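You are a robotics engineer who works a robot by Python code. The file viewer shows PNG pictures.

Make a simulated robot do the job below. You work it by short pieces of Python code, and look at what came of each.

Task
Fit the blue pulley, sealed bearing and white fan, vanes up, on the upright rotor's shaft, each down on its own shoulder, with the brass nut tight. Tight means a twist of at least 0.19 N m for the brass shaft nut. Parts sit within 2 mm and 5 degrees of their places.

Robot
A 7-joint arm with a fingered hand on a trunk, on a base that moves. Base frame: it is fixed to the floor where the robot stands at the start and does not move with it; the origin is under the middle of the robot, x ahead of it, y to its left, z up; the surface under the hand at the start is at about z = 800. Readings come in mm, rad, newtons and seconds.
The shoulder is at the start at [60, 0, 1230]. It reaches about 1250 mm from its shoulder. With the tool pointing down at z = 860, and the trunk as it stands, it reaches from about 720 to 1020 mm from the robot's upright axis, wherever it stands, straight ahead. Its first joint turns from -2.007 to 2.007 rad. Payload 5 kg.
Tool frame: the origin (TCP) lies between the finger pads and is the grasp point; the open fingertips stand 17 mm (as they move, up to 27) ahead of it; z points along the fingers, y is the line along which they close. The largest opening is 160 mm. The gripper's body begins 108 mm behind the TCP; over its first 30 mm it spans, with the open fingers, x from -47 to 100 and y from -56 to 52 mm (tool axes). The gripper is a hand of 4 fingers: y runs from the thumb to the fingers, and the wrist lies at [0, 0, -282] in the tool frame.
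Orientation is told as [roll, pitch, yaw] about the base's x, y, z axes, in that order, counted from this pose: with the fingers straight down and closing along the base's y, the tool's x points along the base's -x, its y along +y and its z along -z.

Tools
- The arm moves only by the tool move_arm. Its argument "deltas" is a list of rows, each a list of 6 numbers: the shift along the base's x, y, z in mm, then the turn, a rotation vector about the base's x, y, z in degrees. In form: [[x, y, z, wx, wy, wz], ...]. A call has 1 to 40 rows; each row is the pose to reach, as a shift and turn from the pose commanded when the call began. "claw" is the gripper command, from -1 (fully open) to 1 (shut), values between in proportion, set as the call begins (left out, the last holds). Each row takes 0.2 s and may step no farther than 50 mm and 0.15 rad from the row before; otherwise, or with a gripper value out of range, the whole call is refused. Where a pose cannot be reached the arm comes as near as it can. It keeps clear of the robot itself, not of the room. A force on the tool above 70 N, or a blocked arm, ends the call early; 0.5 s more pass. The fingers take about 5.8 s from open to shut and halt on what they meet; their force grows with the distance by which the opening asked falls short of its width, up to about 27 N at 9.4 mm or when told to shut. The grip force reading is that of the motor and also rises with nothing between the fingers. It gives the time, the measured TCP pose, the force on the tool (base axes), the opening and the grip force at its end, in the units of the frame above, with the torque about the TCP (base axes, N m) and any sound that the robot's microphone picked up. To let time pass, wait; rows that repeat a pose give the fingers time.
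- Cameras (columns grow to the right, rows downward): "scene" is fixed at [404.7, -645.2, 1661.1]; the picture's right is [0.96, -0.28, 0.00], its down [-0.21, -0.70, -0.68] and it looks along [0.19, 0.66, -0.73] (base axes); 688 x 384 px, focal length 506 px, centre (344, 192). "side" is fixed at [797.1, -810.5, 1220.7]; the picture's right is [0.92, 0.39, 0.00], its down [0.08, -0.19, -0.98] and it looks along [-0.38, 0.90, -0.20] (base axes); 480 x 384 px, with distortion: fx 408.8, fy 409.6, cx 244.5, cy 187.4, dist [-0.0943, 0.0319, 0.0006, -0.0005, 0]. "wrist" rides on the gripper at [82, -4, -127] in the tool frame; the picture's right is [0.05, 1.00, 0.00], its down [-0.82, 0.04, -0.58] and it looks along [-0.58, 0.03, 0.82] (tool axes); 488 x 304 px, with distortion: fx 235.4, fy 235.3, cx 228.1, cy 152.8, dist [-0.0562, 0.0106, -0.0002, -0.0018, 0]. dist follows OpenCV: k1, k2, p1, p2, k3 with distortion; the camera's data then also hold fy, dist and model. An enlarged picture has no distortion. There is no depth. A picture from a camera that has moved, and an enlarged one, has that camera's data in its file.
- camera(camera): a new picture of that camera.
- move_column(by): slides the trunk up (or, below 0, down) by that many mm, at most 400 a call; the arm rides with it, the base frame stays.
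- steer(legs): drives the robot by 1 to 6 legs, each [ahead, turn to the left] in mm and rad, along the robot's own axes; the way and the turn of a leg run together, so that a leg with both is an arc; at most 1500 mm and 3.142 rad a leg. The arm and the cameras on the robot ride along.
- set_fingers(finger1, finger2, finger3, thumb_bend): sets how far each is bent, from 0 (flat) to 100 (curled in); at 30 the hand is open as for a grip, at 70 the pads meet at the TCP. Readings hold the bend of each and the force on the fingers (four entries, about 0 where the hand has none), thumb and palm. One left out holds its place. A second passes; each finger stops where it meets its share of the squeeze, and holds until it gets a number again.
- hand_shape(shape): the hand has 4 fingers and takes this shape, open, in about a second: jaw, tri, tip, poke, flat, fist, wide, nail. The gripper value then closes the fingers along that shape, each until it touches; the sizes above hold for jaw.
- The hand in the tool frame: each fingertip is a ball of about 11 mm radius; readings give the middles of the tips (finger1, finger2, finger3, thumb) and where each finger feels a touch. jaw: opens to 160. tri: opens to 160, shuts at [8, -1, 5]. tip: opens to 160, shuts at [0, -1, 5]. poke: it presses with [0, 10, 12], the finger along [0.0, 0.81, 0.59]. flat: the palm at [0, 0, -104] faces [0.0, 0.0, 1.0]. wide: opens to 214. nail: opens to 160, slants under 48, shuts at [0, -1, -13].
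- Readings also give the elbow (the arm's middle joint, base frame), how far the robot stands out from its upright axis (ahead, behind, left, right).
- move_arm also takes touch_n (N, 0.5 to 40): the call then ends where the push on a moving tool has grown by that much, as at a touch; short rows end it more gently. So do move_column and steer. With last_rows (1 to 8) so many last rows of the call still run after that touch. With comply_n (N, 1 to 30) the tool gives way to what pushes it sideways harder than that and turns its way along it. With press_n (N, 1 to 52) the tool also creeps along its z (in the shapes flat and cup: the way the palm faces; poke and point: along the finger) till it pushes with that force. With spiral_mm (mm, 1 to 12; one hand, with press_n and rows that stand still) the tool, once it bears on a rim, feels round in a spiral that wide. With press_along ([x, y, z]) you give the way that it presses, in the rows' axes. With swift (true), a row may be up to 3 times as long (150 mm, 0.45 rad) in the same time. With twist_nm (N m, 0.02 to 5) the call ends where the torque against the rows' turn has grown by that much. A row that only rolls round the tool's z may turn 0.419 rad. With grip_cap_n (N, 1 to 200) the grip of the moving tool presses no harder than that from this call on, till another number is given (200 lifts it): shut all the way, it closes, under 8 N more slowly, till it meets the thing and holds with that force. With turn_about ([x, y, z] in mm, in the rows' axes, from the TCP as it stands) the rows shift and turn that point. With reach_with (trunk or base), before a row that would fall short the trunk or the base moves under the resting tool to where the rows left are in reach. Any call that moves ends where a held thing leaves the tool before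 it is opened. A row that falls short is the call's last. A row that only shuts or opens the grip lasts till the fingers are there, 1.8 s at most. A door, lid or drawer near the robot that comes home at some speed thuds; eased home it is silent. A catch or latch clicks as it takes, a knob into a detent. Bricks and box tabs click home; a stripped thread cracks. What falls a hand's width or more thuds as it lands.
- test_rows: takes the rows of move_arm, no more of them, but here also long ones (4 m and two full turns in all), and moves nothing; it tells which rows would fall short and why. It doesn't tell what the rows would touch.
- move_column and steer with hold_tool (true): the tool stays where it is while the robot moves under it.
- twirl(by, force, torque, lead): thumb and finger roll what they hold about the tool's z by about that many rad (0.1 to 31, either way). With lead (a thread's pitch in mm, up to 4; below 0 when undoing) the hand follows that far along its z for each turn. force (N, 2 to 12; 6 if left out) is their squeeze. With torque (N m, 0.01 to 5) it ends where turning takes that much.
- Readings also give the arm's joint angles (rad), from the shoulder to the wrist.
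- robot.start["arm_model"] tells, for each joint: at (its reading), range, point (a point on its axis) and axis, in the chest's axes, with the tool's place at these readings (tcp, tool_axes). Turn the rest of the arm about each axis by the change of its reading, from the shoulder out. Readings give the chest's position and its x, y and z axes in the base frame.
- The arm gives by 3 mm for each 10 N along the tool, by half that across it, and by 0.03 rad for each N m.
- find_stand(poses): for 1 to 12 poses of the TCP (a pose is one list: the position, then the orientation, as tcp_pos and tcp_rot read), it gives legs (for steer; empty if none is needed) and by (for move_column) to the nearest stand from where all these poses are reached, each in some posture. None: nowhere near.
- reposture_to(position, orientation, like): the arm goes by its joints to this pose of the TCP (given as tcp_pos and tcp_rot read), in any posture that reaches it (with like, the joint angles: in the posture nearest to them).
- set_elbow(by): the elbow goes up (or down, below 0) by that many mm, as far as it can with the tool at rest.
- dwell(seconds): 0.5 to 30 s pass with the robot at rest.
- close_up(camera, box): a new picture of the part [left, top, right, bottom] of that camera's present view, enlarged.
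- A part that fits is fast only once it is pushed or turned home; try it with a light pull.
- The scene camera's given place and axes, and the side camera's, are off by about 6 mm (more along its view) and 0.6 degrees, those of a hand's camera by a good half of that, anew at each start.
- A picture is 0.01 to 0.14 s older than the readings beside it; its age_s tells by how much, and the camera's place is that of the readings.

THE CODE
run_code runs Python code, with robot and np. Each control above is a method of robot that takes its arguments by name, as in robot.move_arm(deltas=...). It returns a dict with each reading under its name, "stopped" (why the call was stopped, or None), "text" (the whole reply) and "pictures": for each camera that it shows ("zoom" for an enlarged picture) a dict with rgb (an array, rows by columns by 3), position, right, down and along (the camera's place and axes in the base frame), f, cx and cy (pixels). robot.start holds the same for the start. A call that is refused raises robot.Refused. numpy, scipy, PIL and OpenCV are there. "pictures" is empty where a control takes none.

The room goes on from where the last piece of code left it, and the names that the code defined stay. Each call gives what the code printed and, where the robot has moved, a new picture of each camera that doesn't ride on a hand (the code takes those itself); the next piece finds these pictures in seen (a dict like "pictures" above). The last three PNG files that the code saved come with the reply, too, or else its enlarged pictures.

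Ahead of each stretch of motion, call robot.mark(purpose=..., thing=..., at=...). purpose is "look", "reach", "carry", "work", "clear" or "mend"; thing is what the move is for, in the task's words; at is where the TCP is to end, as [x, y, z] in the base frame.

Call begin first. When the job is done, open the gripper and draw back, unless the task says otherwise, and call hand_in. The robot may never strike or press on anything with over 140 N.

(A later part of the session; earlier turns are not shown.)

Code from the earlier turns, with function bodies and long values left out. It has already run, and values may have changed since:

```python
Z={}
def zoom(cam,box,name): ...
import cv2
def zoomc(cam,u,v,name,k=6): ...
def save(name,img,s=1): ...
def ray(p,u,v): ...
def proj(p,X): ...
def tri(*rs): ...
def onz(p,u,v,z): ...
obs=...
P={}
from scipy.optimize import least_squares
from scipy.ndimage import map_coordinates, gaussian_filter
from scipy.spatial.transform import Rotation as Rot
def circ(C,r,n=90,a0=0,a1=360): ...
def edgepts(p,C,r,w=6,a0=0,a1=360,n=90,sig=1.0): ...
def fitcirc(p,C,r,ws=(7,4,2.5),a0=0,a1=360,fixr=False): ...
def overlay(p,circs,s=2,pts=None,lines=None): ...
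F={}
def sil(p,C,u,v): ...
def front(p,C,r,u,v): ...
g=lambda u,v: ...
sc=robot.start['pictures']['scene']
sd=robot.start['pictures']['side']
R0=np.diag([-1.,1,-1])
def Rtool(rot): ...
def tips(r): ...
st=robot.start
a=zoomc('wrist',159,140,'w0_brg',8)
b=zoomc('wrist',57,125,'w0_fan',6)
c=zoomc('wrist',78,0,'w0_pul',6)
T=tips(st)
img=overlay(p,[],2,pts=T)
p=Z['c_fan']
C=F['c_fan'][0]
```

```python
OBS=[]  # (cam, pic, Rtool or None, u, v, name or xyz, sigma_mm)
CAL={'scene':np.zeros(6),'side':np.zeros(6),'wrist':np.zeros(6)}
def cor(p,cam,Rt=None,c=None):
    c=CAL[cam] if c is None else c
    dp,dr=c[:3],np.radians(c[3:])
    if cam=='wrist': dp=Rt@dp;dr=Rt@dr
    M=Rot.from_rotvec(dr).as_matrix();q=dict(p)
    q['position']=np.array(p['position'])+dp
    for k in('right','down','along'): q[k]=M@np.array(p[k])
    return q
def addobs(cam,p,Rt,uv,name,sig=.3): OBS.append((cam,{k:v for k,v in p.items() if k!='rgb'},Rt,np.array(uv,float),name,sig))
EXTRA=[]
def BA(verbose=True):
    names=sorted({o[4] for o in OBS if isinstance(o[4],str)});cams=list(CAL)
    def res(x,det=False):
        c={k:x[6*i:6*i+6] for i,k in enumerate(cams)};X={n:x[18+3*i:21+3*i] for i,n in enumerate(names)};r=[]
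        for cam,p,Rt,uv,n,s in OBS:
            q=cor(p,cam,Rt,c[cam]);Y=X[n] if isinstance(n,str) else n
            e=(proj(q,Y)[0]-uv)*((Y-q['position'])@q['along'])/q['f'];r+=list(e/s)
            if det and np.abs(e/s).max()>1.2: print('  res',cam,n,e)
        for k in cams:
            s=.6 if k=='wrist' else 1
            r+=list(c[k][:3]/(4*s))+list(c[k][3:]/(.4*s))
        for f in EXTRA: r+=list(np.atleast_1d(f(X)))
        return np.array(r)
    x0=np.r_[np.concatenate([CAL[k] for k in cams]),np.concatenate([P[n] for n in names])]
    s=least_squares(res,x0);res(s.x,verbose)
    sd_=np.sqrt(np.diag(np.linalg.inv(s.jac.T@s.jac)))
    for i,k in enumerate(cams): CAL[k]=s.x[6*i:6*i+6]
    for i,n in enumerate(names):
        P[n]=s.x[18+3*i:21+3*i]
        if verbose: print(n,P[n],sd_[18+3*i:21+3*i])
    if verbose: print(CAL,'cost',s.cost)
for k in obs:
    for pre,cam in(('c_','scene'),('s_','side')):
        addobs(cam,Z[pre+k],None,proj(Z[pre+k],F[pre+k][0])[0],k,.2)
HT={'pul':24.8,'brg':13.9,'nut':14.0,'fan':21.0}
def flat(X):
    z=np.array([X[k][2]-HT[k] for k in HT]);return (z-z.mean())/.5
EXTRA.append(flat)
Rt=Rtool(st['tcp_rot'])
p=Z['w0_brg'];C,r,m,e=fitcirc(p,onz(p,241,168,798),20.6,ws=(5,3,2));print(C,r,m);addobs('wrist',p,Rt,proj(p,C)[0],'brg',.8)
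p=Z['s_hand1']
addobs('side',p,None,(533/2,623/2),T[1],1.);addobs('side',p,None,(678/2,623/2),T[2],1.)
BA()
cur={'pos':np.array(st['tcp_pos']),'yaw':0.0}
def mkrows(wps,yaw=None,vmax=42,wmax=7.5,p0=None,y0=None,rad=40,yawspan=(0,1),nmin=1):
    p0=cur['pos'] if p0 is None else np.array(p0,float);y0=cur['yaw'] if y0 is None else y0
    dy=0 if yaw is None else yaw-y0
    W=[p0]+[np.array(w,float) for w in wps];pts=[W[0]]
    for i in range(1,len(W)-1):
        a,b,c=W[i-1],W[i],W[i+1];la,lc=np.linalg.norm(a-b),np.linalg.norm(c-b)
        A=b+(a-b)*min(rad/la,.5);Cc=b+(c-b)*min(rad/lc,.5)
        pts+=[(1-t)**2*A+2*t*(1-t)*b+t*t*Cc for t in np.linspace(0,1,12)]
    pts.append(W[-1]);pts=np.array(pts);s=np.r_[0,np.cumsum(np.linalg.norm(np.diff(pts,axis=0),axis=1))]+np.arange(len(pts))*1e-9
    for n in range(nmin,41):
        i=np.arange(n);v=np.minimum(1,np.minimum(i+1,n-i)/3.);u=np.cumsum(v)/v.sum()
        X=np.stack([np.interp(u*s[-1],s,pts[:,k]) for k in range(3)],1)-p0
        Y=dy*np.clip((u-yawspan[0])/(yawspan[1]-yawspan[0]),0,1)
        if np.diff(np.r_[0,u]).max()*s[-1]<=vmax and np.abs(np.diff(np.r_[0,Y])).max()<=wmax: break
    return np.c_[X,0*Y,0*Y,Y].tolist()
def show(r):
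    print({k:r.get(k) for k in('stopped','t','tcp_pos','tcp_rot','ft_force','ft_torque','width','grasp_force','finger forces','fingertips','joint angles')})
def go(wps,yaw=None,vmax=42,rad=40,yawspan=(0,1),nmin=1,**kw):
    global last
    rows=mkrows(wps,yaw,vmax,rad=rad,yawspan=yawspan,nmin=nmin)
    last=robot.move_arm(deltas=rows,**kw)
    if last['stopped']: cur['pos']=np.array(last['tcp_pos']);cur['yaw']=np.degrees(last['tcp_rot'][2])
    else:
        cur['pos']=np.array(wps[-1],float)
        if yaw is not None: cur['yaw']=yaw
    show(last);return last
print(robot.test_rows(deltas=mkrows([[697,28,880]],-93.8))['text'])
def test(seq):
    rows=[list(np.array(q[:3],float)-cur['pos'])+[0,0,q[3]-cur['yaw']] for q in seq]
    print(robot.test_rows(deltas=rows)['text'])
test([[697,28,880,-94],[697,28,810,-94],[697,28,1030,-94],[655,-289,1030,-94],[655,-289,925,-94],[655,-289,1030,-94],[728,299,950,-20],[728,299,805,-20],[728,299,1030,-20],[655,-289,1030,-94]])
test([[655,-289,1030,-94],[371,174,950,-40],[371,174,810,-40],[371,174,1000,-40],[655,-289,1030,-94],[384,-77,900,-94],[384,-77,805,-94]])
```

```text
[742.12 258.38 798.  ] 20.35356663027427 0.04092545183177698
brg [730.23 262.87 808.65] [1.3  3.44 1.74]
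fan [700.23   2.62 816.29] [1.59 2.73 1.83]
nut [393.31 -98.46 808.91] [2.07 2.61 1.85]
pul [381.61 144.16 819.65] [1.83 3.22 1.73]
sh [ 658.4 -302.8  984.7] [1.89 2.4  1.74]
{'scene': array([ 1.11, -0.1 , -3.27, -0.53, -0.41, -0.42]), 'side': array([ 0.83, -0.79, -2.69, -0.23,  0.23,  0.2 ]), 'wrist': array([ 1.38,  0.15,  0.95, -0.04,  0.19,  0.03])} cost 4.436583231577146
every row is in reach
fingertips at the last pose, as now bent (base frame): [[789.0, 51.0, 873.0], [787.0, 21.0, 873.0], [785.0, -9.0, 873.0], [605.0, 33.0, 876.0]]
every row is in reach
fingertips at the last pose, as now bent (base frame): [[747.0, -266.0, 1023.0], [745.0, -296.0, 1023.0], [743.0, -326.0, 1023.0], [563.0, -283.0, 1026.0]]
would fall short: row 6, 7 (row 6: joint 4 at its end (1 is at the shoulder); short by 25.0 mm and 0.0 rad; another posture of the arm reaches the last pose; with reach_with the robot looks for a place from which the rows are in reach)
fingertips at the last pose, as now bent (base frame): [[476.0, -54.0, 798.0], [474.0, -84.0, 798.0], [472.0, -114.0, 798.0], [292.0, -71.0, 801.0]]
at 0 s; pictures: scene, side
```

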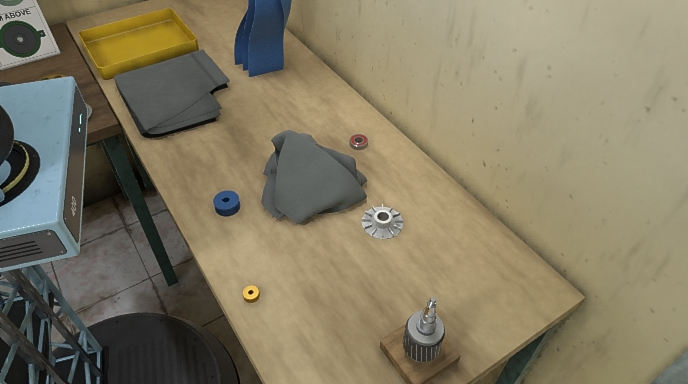

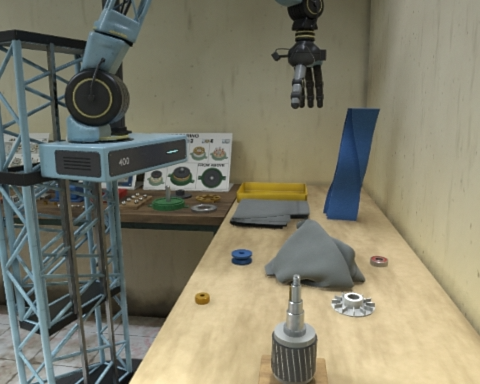

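```python
claw=lambda w:1-w/80
robot.mark(purpose='reach',thing='white fan',at=[700,2,822])
r=robot.hand_shape(shape='tip');show(r)
go([[700,2,885]],-94,claw=claw(62))
print(last['text'])
def pic(cam):
    p=robot.camera(camera=cam)['pictures'][cam];return p
def zat(cam,X,k,name):
    Rt=Rtool(last['tcp_rot']);p=pic(cam);u,v=proj(cor(p,cam,Rt),X)[0]
    z=zoomc(cam,u,v,name,k);z['cam']=cam;z['Rt']=Rt;z['tcp']=np.array(last['tcp_pos']);return z
def cz(z): return cor(z,z['cam'],z['Rt'])
w=pic('wrist');save('w',overlay(cor(w,'wrist',Rtool(last['tcp_rot'])),[(P['fan'],13.2)],2,pts=list(P.values())+list(tips(last))))
```

```text
{'stopped': None, 't': 0.9, 'tcp_pos': [465.9, 437.0, 1214.8], 'tcp_rot': [0.0, -0.001, 0.001], 'ft_force': [-0.3, 1.7, 0.1], 'ft_torque': [-0.02, -0.02, -0.01], 'width': 160.1, 'grasp_force': 0.1, 'finger forces': [0.0, 0.1, 0.0, 0.0, 0.0, 0.0], 'fingertips': [[29.9, 122.5, -11.5], [0.0, 89.8, 7.0], [-29.7, 122.0, -12.4], [-0.6, -93.5, 4.2]], 'joint angles': [-0.511, 0.297, 0.374, 1.834, -0.124, 1.033, -0.637]}
{'stopped': None, 't': 4.8, 'tcp_pos': [700.1, 1.5, 885.5], 'tcp_rot': [0.0, 0.0, -1.639], 'ft_force': [-0.1, -0.2, 0.3], 'ft_torque': [0.02, -0.05, -0.02], 'width': 62.2, 'grasp_force': 0.1, 'finger forces': [0.0, 0.0, 0.0, 0.1, 0.0, 0.1], 'fingertips': [[30.0, 118.5, -10.1], [0.8, 41.0, 5.1], [-30.7, 119.9, -10.6], [-0.1, -44.2, 3.6]], 'joint angles': [-0.066, 0.789, -0.082, 1.861, 0.122, 0.497, -0.031]}
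t: 4.8
tcp_pos: [700.1, 1.5, 885.5]
tcp_rot: [0.0, 0.0, -1.639]
ft_force: [-0.1, -0.2, 0.3]
ft_torque: [0.02, -0.05, -0.02]
width: 62.2
grasp_force: 0.1
shape: tip
bend: [5.0, 55.0, 5.0, 54.0]
finger forces: [0.0, 0.0, 0.0, 0.1, 0.0, 0.1]
fingertips: [[30.0, 118.5, -10.1], [0.8, 41.0, 5.1], [-30.7, 119.9, -10.6], [-0.1, -44.2, 3.6]]
joint angles: [-0.066, 0.789, -0.082, 1.861, 0.122, 0.497, -0.031]
elbow: [443.1, 24.8, 1549.7]
joints allow a turn about the tool's z of: [3.84, -4.014]
trunk travel left (down, up): [-585.0, 405.0]
robot x, y, heading: [-0.3, 0.2, 0.003]
stands out: [837.0, 310.0, 350.0, 350.0]
chest position: [1.0, -0.1, 1229.5]
chest axes: [[1.0, 0.0, -0.0002], [0.0, 1.0, -0.0001], [0.0002, 0.0001, 1.0]]
at 5 s; pictures: scene, side, w.png
```

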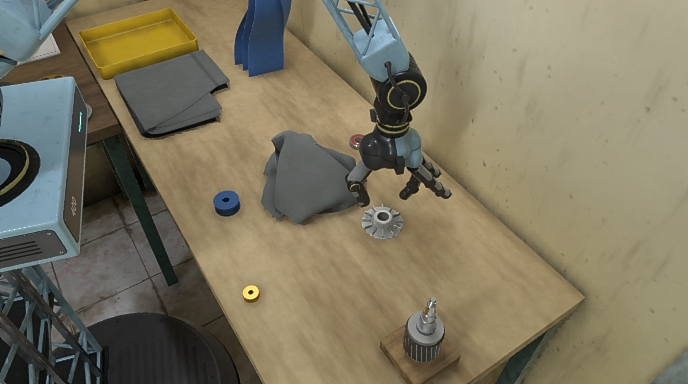

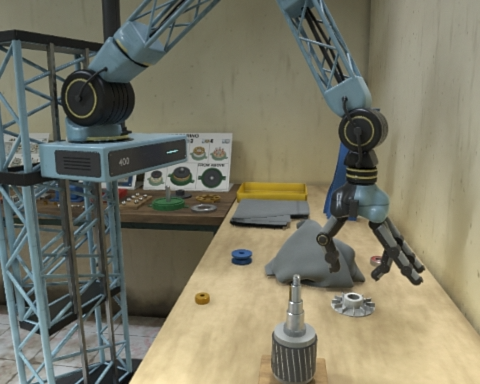

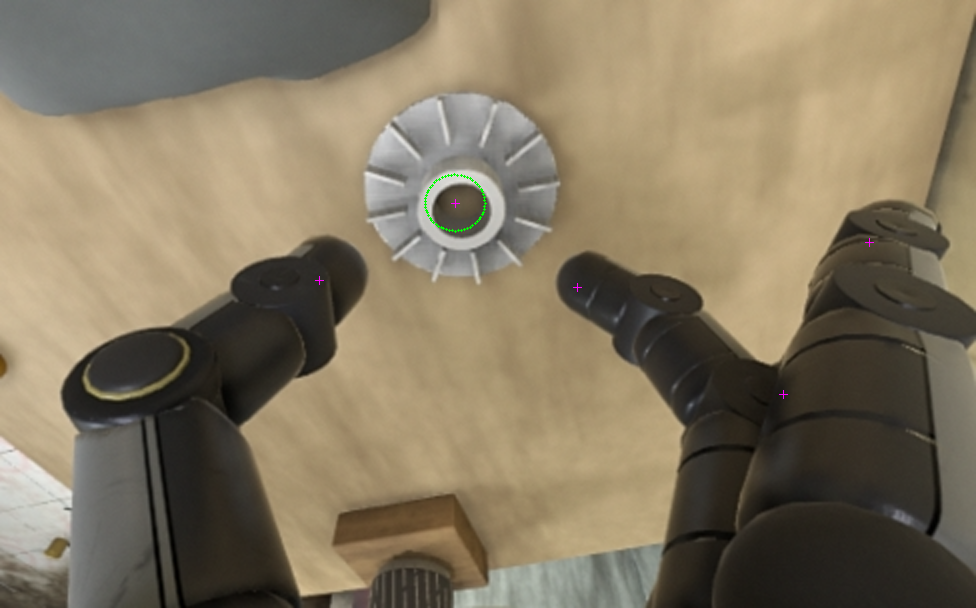

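```python
z=zat('wrist',P['fan'],2.6,'w1_fan');q=cz(z)
C0=onz(cor(w,'wrist',z['Rt']),461/2,210/2,P['fan'][2])
C,r,m,e=fitcirc(q,C0,12.8,ws=(6,3,2));print(C,r,m)
addobs('wrist',z,z['Rt'],proj(q,C)[0],'fan',.4)
save('m1',overlay(q,[(C,r)],2))
def tipov(q,s=2):
    T=tips(last);img=overlay(q,[],s,pts=T)
    for t,rr_ in zip(T,(11,11,11,12.5)):
        a=proj(q,t)[0]*s;d=(t-q['position'])@q['along']
        cv2.circle(img,(int(a[0]),int(a[1])),int(s*rr_*q['f']/d),(0,255,0),1)
    print(proj(q,T)*s)
    return img
z=zat('side',np.array(last['tcp_pos'])+[0,0,-10],6,'s1_tips');save('m2',tipov(cz(z)))
z=zat('scene',np.array(last['tcp_pos'])+[0,0,-10],7,'c1_tips');save('m3',tipov(cz(z)))
```

```text
[703.03  -1.12 816.29] 13.18561412846653 0.0018174927892218307
[[1222.1   329.78]
 [ 717.11  393.8 ]
 [1202.59  463.86]
 [ 228.98  302.61]]
[[1390.17   26.78]
 [ 952.37  313.89]
 [1542.53  309.84]
 [ 402.    404.14]]
at 5 s; pictures: m1.png, m2.png, m3.png
```

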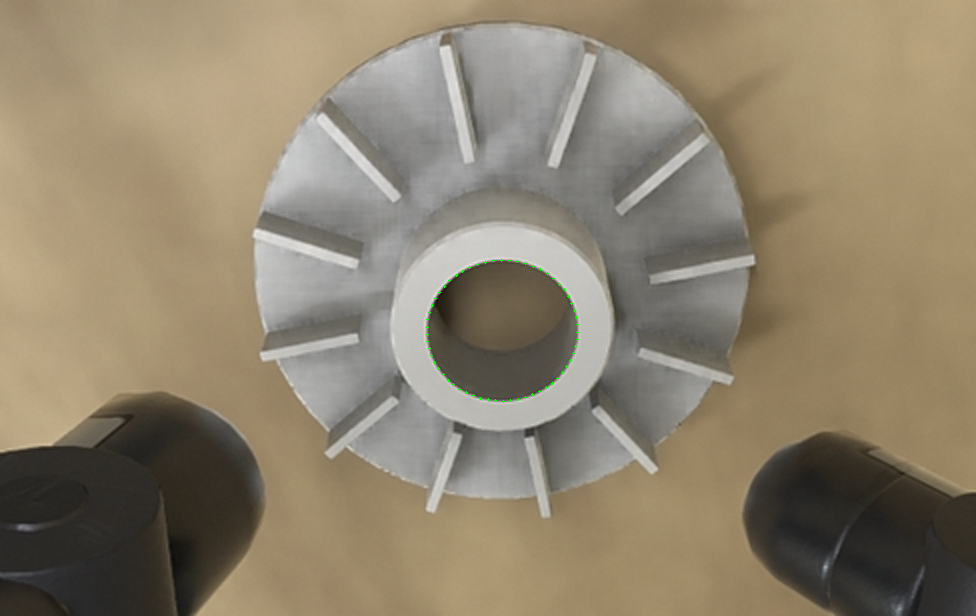

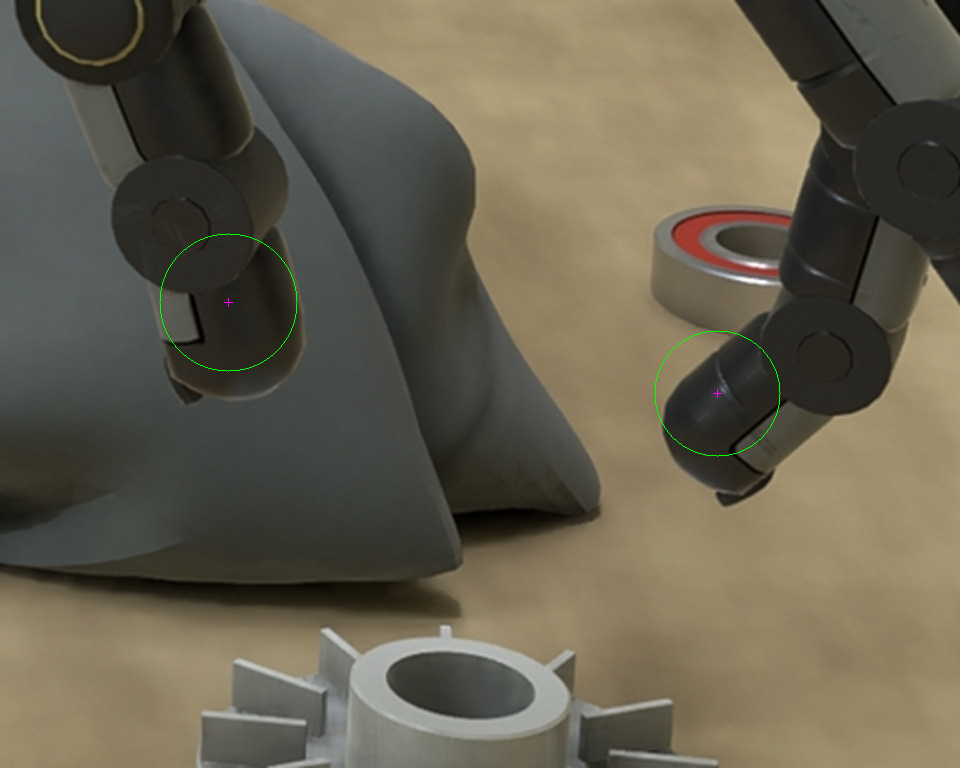

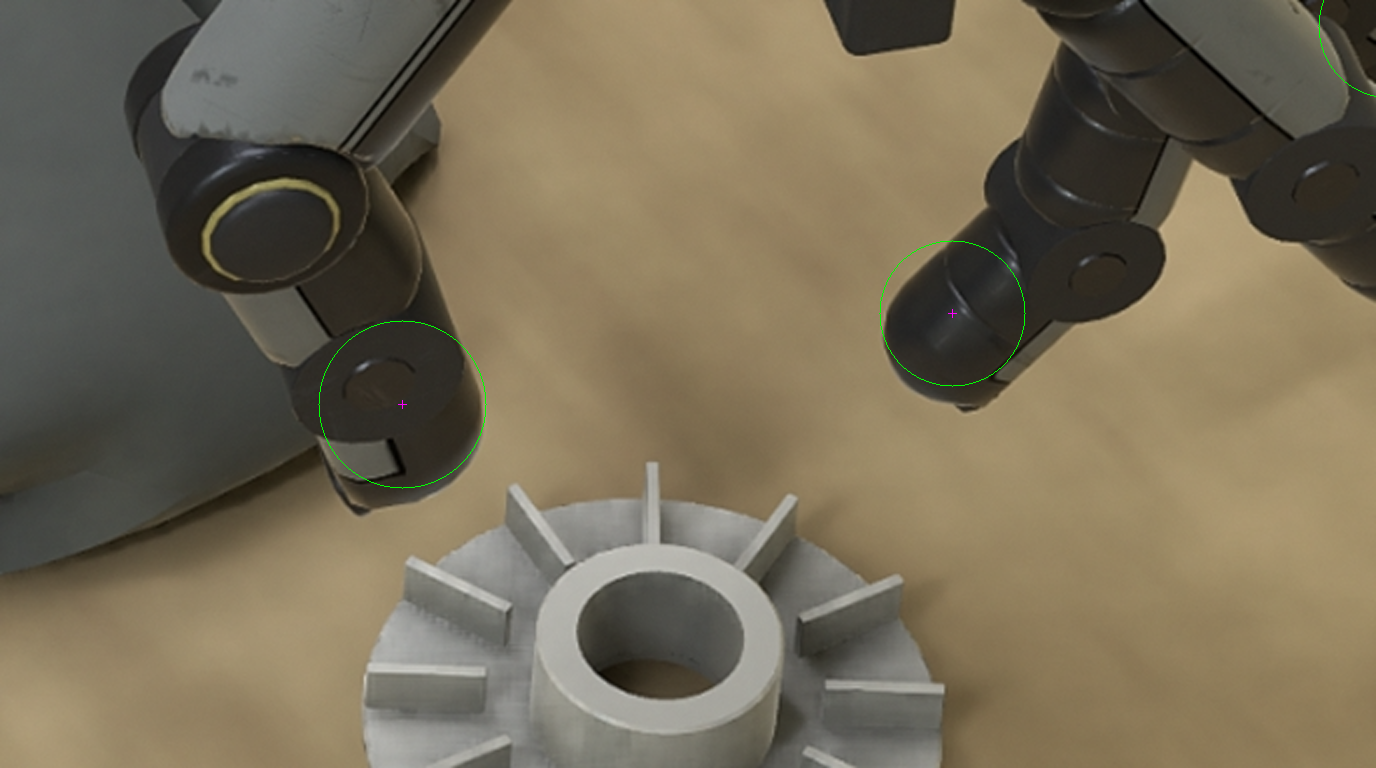

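```python
def fitball(z,uv,X,rad,a0,a1,ws=(4,2)):
    q=cz(z);img=gaussian_filter(np.asarray(z['rgb'],float),(1,1,0));D=np.linalg.norm(X-q['position']);al=np.arcsin(rad/D)
    uv=np.array(uv,float)
    for w in ws:
        o,d=ray(q,*uv);e1=q['right']-d*(d@q['right']);e1/=np.linalg.norm(e1);e2=np.cross(e1,d)
        a=np.radians(np.linspace(a0,a1,30));S=proj(q,o+D*(d+np.tan(al)*(np.outer(np.cos(a),e1)+np.outer(np.sin(a),e2))))
        s=np.arange(-w,w+.01,.25);E=[]
        for b in S:
            n=(b-uv)/np.linalg.norm(b-uv);pts=b+s[:,None]*n
            v=np.stack([map_coordinates(img[...,c],[pts[:,1]-.5,pts[:,0]-.5],order=3,prefilter=False) for c in range(3)],1)
            E.append(ray(q,*pts[np.linalg.norm(np.gradient(v,axis=0),axis=1).argmax()])[1])
        E=np.array(E)
        s=least_squares(lambda x:np.r_[(np.arccos(E@ray(q,x[0],x[1])[1])-x[2])*D,(x[2]-np.arcsin(rad/D))*D],[*uv,al],loss='soft_l1',f_scale=.1)
        uv=s.x[:2];al=s.x[2]
    print('ball',uv*2,'r',round(np.sin(al)*D,2),round(np.median(abs(s.fun)),3));return uv
T=tips(last)
for n,i,uv,rad,a0,a1 in [('s1_tips',1,(723,428),10.7,150,255),('s1_tips',3,(236,331),12.5,255,370),('c1_tips',1,(954,335),10.7,145,265),('c1_tips',3,(401,424),12.5,260,380),('w1_fan',1,(831,516),10.7,115,235),('w1_fan',3,(162,491),12.5,-50,80)]:
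    u=fitball(Z[n],np.array(uv)/2,T[i],rad,a0,a1);addobs(Z[n]['cam'],Z[n],Z[n]['Rt'],u,T[i],.7)
BA()
z=zat('wrist',[660,-300,830],4,'w1_blk');save('m1',z['rgb'],2)
z=zat('scene',[660,-300,830],4,'c1_blk');save('m2',z['rgb'],2)
z=zat('side',[660,-300,880],4,'s1_blk');save('m3',z['rgb'],2)
```

```text
ball [727.67 426.8 ] r 10.62 0.053
ball [233.34 328.01] r 12.08 0.081
ball [954.02 333.4 ] r 10.33 0.028
ball [392.22 414.92] r 13.21 0.072
ball [823.04 515.35] r 10.0 0.048
ball [163.76 497.63] r 12.58 0.06
  res side [ 465.82  526.7  1207.8 ] [0.23 1.23]
brg [729.36 258.49 814.54] [0.51 1.12 0.64]
fan [699.48   0.37 822.71] [0.34 0.47 0.51]
nut [395.97 -99.77 815.22] [0.85 0.9  0.68]
pul [384.37 140.55 825.34] [0.79 1.22 0.72]
sh [ 657.64 -302.19  990.16] [0.71 1.1  0.86]
{'scene': array([ 2.69,  4.67, -6.45, -0.53, -0.48, -0.41]), 'side': array([-2.55,  6.3 ,  1.1 , -0.33,  0.12,  0.15]), 'wrist': array([ 0.47, -2.26,  0.08,  0.21,  0.09,  0.13])} cost 14.031368363232112
at 5 s; pictures: m1.png, m2.png, m3.png
```

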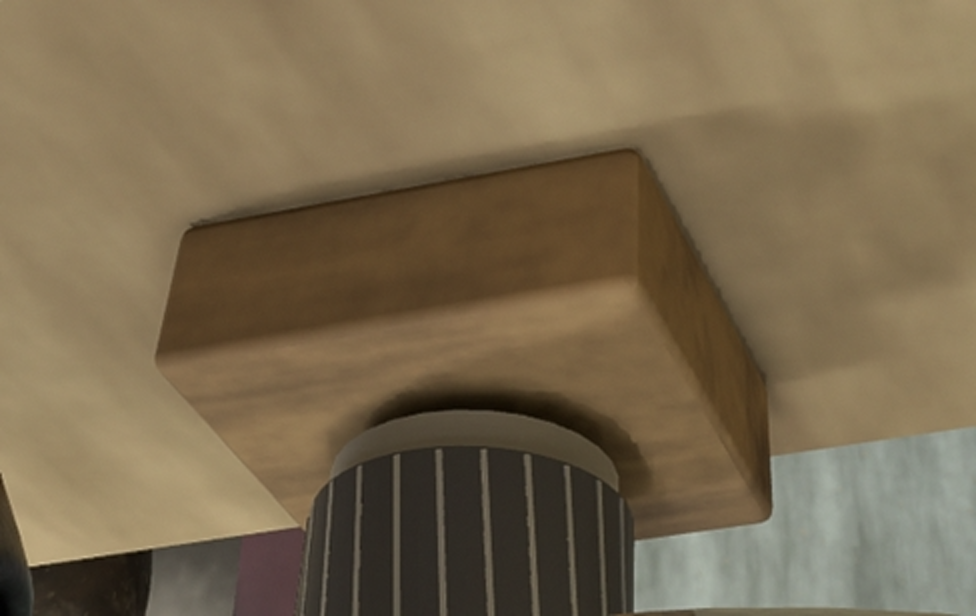

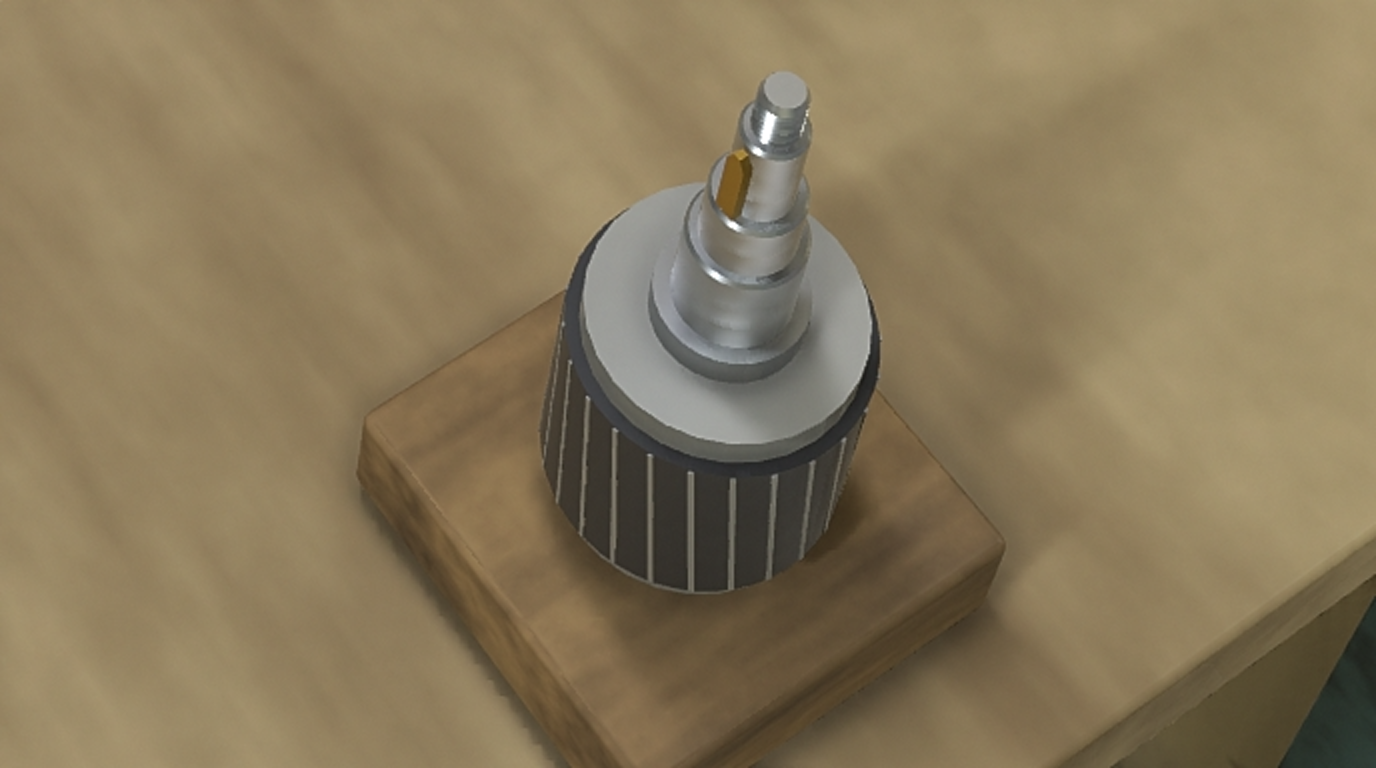

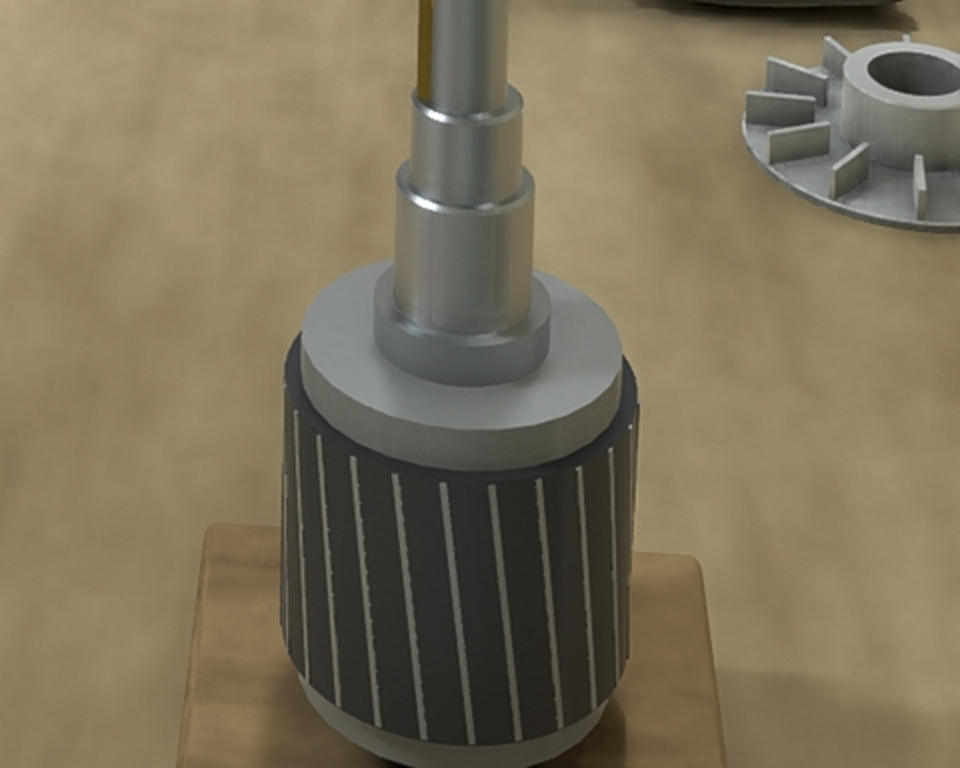

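```python
for k in HT: HT[k]*=.967
robot.mark(purpose='reach',thing='white fan',at=[699.8,0.8,825])
go([[699.8,0.8,825]],-94,claw=claw(50),vmax=8,touch_n=3)
T=np.array(last['tcp_pos'])
z=zat('side',T+[0,0,-5],6,'t1');save('m1',tipov(cz(z)))
z=zat('wrist',T+[0,0,-5],2.2,'t2');save('m2',tipov(cz(z)))
```

```text
{'stopped': None, 't': 7.8, 'tcp_pos': [701.2, 1.0, 826.7], 'tcp_rot': [-0.002, 0.001, -1.638], 'ft_force': [0.4, 0.6, 0.0], 'ft_torque': [0.01, 0.0, -0.04], 'width': 50.1, 'grasp_force': 0.0, 'finger forces': [0.0, 0.0, 0.1, 0.1, 0.1, 0.0], 'fingertips': [[29.7, 124.7, -14.9], [-0.8, 35.3, 6.0], [-30.0, 125.1, -14.9], [0.4, -37.9, 4.4]], 'joint angles': [-0.052, 0.89, -0.068, 1.836, 0.127, 0.421, -0.04]}
[[1250.62  352.51]
 [ 676.15  428.55]
 [1227.61  508.69]
 [ 264.87  331.03]]
[[1531.11  234.02]
 [ 714.62  321.05]
 [1278.83  577.37]
 [ 231.9   298.56]]
at 8 s; pictures: scene, side, m1.png, m2.png
```

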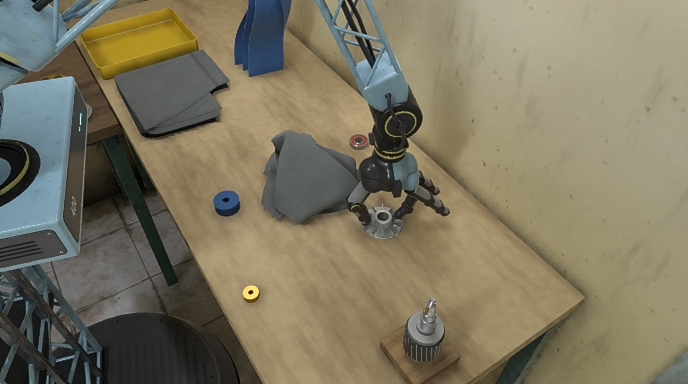

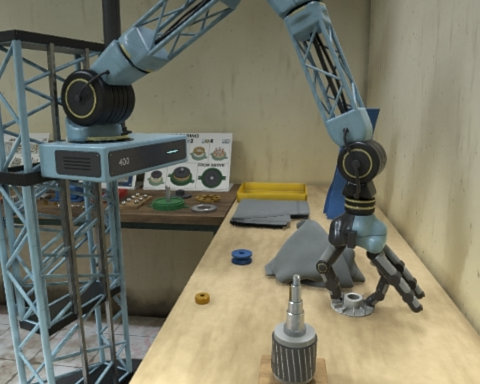

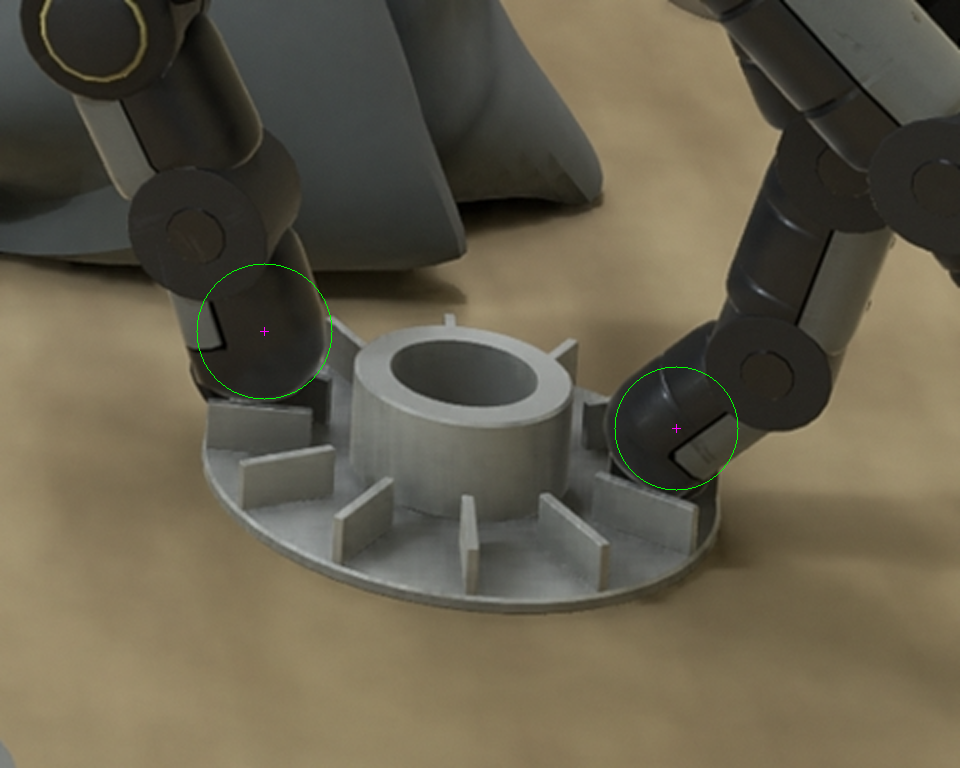

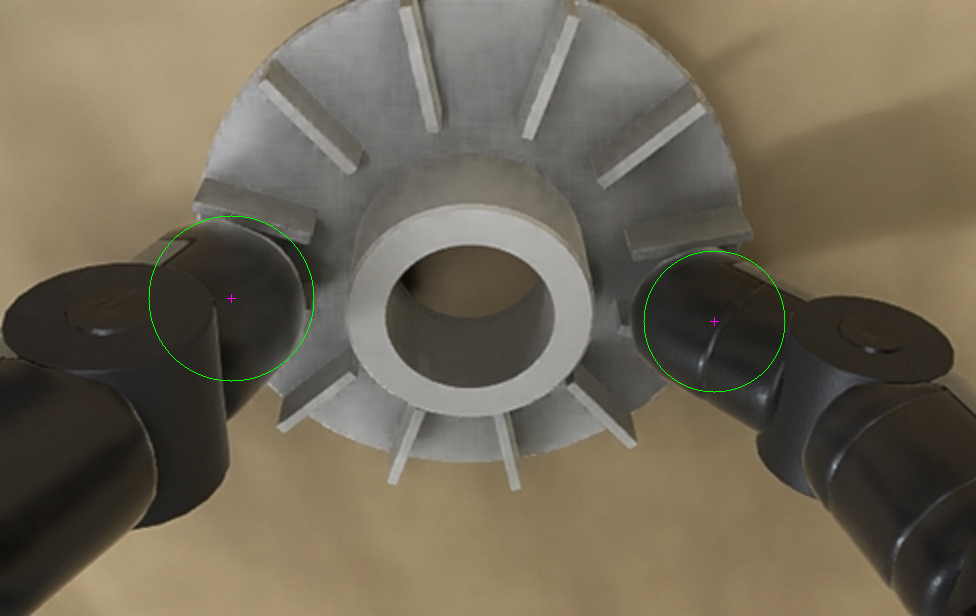

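```python
last=robot.move_arm(deltas=[[0]*6],claw=1,grip_cap_n=14);show(last)
T=np.array(last['tcp_pos'])
z=zat('side',T+[0,0,-5],6,'t1');save('m1',tipov(cz(z)))
z=zat('wrist',T+[0,0,-5],2.2,'t2');save('m2',tipov(cz(z)))
print(z['position'],last['text'])
```

```text
{'stopped': None, 't': 10.8, 'tcp_pos': [701.3, 0.3, 827.4], 'tcp_rot': [0.007, 0.0, -1.639], 'ft_force': [1.3, 0.0, 4.5], 'ft_torque': [-0.03, -0.18, -0.02], 'width': 29.4, 'grasp_force': 14.2, 'finger forces': [0.0, 24.7, 0.1, 0.0, 14.3, 0.0], 'fingertips': [[29.7, 111.3, -4.2], [-0.2, 21.1, 7.9], [-29.5, 110.7, -4.0], [-0.1, -35.7, 4.2]], 'joint angles': [-0.052, 0.885, -0.068, 1.843, 0.127, 0.41, -0.04]}
[[1162.77  388.88]
 [ 593.49  419.53]
 [1127.14  544.08]
 [ 275.22  335.87]]
[[1348.14  192.91]
 [ 620.14  306.53]
 [1144.7   519.57]
 [ 249.88  302.37]]
[700.2  82.7 953.9] t: 10.8
tcp_pos: [701.3, 0.3, 827.4]
tcp_rot: [0.007, 0.0, -1.639]
ft_force: [1.3, 0.0, 4.5]
mean force: [0.79, 0.01, 3.17]
ft_torque: [-0.03, -0.18, -0.02]
width: 29.4
grasp_force: 14.2
shape: tip
bend: [14.0, 65.0, 14.0, 59.0]
finger forces: [0.0, 24.7, 0.1, 0.0, 14.3, 0.0]
fingertips: [[29.7, 111.3, -4.2], [-0.2, 21.1, 7.9], [-29.5, 110.7, -4.0], [-0.1, -35.7, 4.2]]
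touch: [-, [0.0, 19.0, 18.4], -, [-0.2, -26.5, 6.2]]
joint angles: [-0.052, 0.885, -0.068, 1.843, 0.127, 0.41, -0.04]
elbow: [473.4, 17.7, 1512.5]
joints allow a turn about the tool's z of: [3.84, -4.014]
trunk travel left (down, up): [-585.0, 405.0]
robot x, y, heading: [-0.3, 0.2, 0.003]
stands out: [828.0, 310.0, 350.0, 350.0]
chest position: [0.7, -0.1, 1229.5]
chest axes: [[1.0, 0.0, 0.0001], [0.0, 1.0, -0.0001], [-0.0001, 0.0001, 1.0]]
at 11 s; pictures: scene, side, m1.png, m2.png
```

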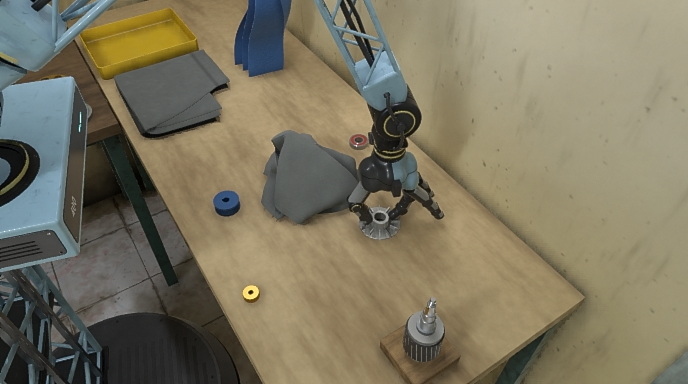

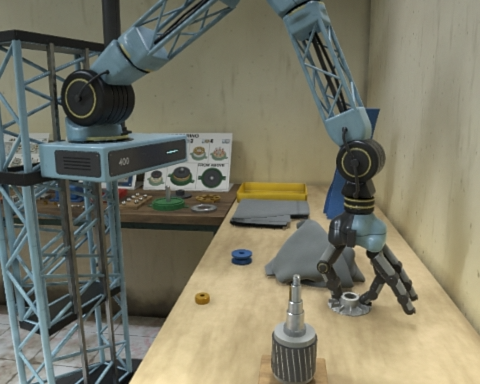

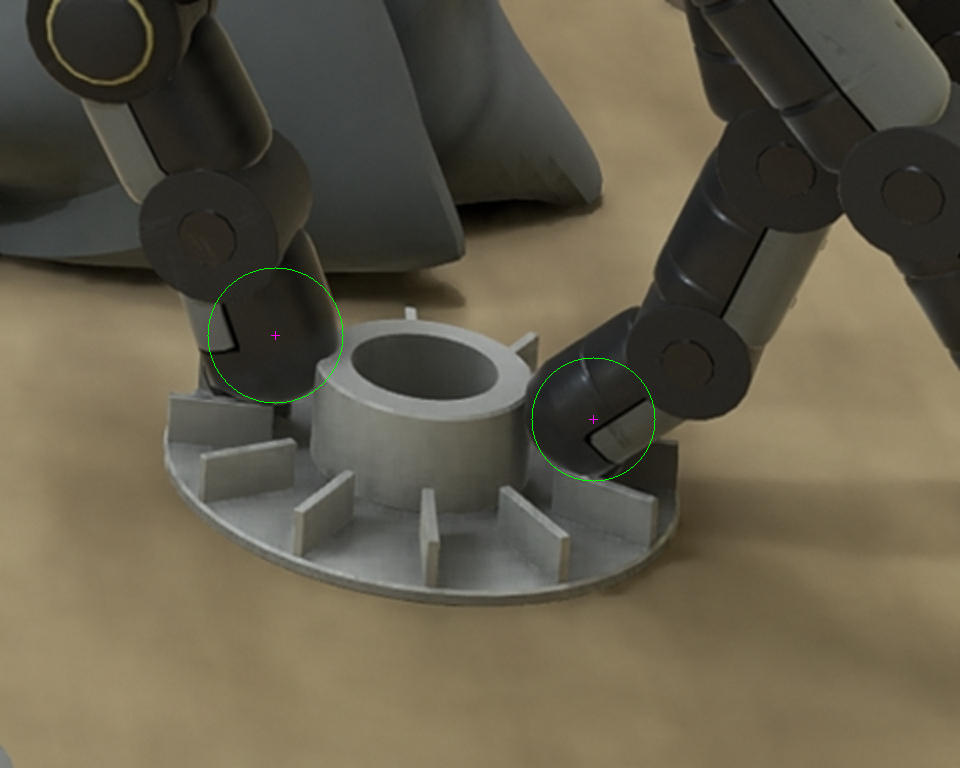

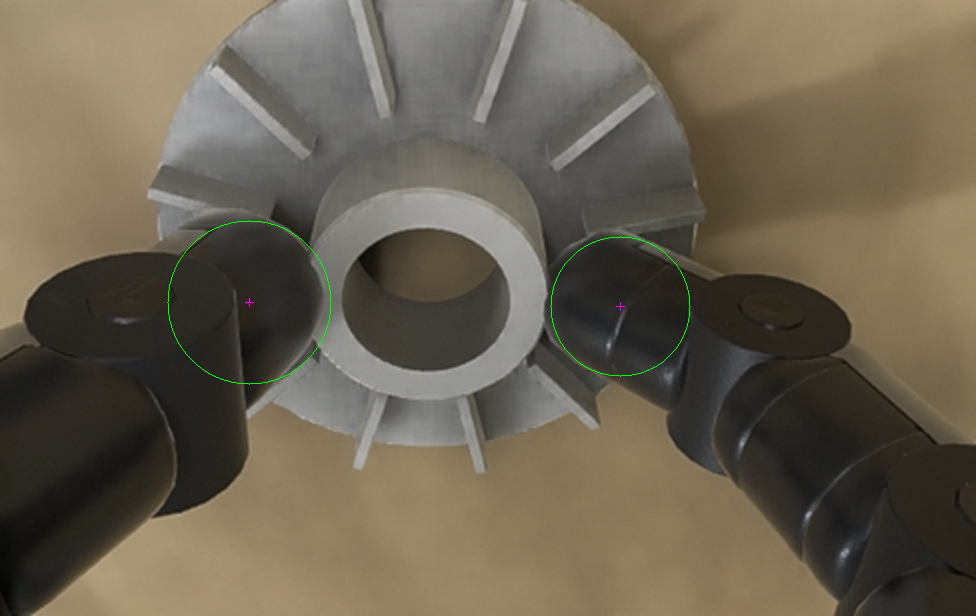

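```python
def frame(x): return Rot.from_rotvec(np.radians([x[3],x[4],0])).as_matrix()
def circ3(x,r,h,a):
    a=np.radians(a);return x[:3]+np.c_[r*np.cos(a),r*np.sin(a),0*a+h]@frame(x).T
def edges3(q,x,r,h,A,w,minst=.5):
    if 'sm' not in q: q['sm']=gaussian_filter(np.asarray(q['rgb'],float),(.9,.9,0))
    img=q['sm'];a=proj(q,circ3(x,r,h,A));t=proj(q,circ3(x,r,h,A+.5))-a;t/=np.linalg.norm(t,axis=1)[:,None];nn=np.c_[t[:,1],-t[:,0]]
    s=np.arange(-w,w+.01,.2);H,W=img.shape[:2];out=[]
    for ang,b,n in zip(A,a,nn):
        pts=b+s[:,None]*n
        if pts.min()<1 or pts[:,0].max()>W-2 or pts[:,1].max()>H-2: continue
        v=np.stack([map_coordinates(img[...,c],[pts[:,1]-.5,pts[:,0]-.5],order=3,prefilter=False) for c in range(3)],1)
        g=np.linalg.norm(np.gradient(v,axis=0),axis=1);i=g.argmax()
        if 0<i<len(s)-1 and g[i]>minst: out.append([ang,*pts[i],*n])
    return np.array(out).reshape(-1,5)
def fitpose(items,x,ws=(8,4,2.5,2),free=(0,1,2,3,4)):
    # items: (q, r, h, angles)
    x=np.array(x,float);free=list(free)
    for w in ws:
        E=[edges3(q,x,r,h,np.asarray(A,float),w) for q,r,h,A in items]
        def res(y):
            xx=x.copy();xx[free]=y
            return np.concatenate([((proj(q,circ3(xx,r,h,e[:,0]))-e[:,1:3])*e[:,3:]).sum(1) for (q,r,h,A),e in zip(items,E)])
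        s=least_squares(res,x[free],loss='cauchy',f_scale=max(.4,w/6));x[free]=s.x
    return x,np.median(abs(s.fun)),len(s.fun)
def ov3(q,x,cs,s=2):
    img=cv2.resize(np.asarray(q['rgb']).astype('uint8'),None,fx=s,fy=s,interpolation=cv2.INTER_CUBIC).copy()
    for r,h in cs:
        for a in proj(q,circ3(x,r,h,np.arange(0,360,6.)))*s-.5: cv2.circle(img,(int(round(a[0])),int(round(a[1]))),1,(0,255,0),-1)
    return img
AA=np.arange(0,360,4.)
q=cz(Z['w1_fan'])
Cb,rb,m,e=fitcirc(q,P['fan'],12.8);print(Cb,rb)
for h in(-18,-18.6,-19.2,-20):
    Cd,rd,m,e=fitcirc(q,P['fan']+[0,0,h],45.2);print(h,Cd,rd,m)
for n,cam in(('s_fan','side'),('c_fan','scene')): print(fitcirc(cor(Z[n],cam),P['fan'],12.8)[:3])
```

```text
[699.54   0.3  822.71] 12.815440562681879
-18 [699.44   0.91 804.71] 44.709457034030635 0.12187056615209713
-18.6 [699.43   0.67 804.11] 44.82876137236841 0.11749756213377438
-19.2 [699.43   0.43 803.51] 44.96608742467396 0.11766978123170446
-20 [699.43   0.11 802.71] 45.125517203793635 0.1250047201890503
(array([699.37,   0.52, 822.71]), np.float64(12.761076927185881), np.float64(0.037963234320905315))
(array([699.58,   0.37, 822.71]), np.float64(12.805427486120902), np.float64(0.016871661544302086))
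at 11 s; pictures: none, as the robot has not moved
```

```python
FAN=[(12.8,0),(45.0,-19.4)]
def fanpose(x0,tag,ws=(14,8,4,2.5,2)):
    x0=np.array(x0,float)
    qw=cz(zat('wrist',x0[:3]+[0,0,-10],2,tag+'w'));qs=cz(zat('side',x0[:3]+[0,0,-15],6 if x0[1]>-150 else 4.5,tag+'s'));qc=cz(zat('scene',x0[:3]+[0,0,-15],6 if x0[1]>-150 else 5,tag+'c'))
    x,m,n=fitpose([(q,12.8,0,AA) for q in(qw,qs,qc)],x0,ws=(5,3,2),free=(0,1,2))
    x,m,n=fitpose([(q,12.8,0,AA) for q in(qw,qs,qc)]+[(q,45,-19.4,AA) for q in(qw,qs,qc)],x,ws=(6,4,3,2))
    print('fan',x,m,n,'rel',x[:3]-last['tcp_pos'])
    for i,q in enumerate((qw,qs,qc)): save('m%d'%(i+1),ov3(q,x,FAN))
    return x
xf=fanpose([693,1,823.5,0,0],'g')
```

```text
fan [692.45   1.54 822.43   0.3    0.38] 0.3470934987672139 449 rel [-8.85  1.24 -4.97]
at 11 s; pictures: m1.png, m2.png, m3.png
```

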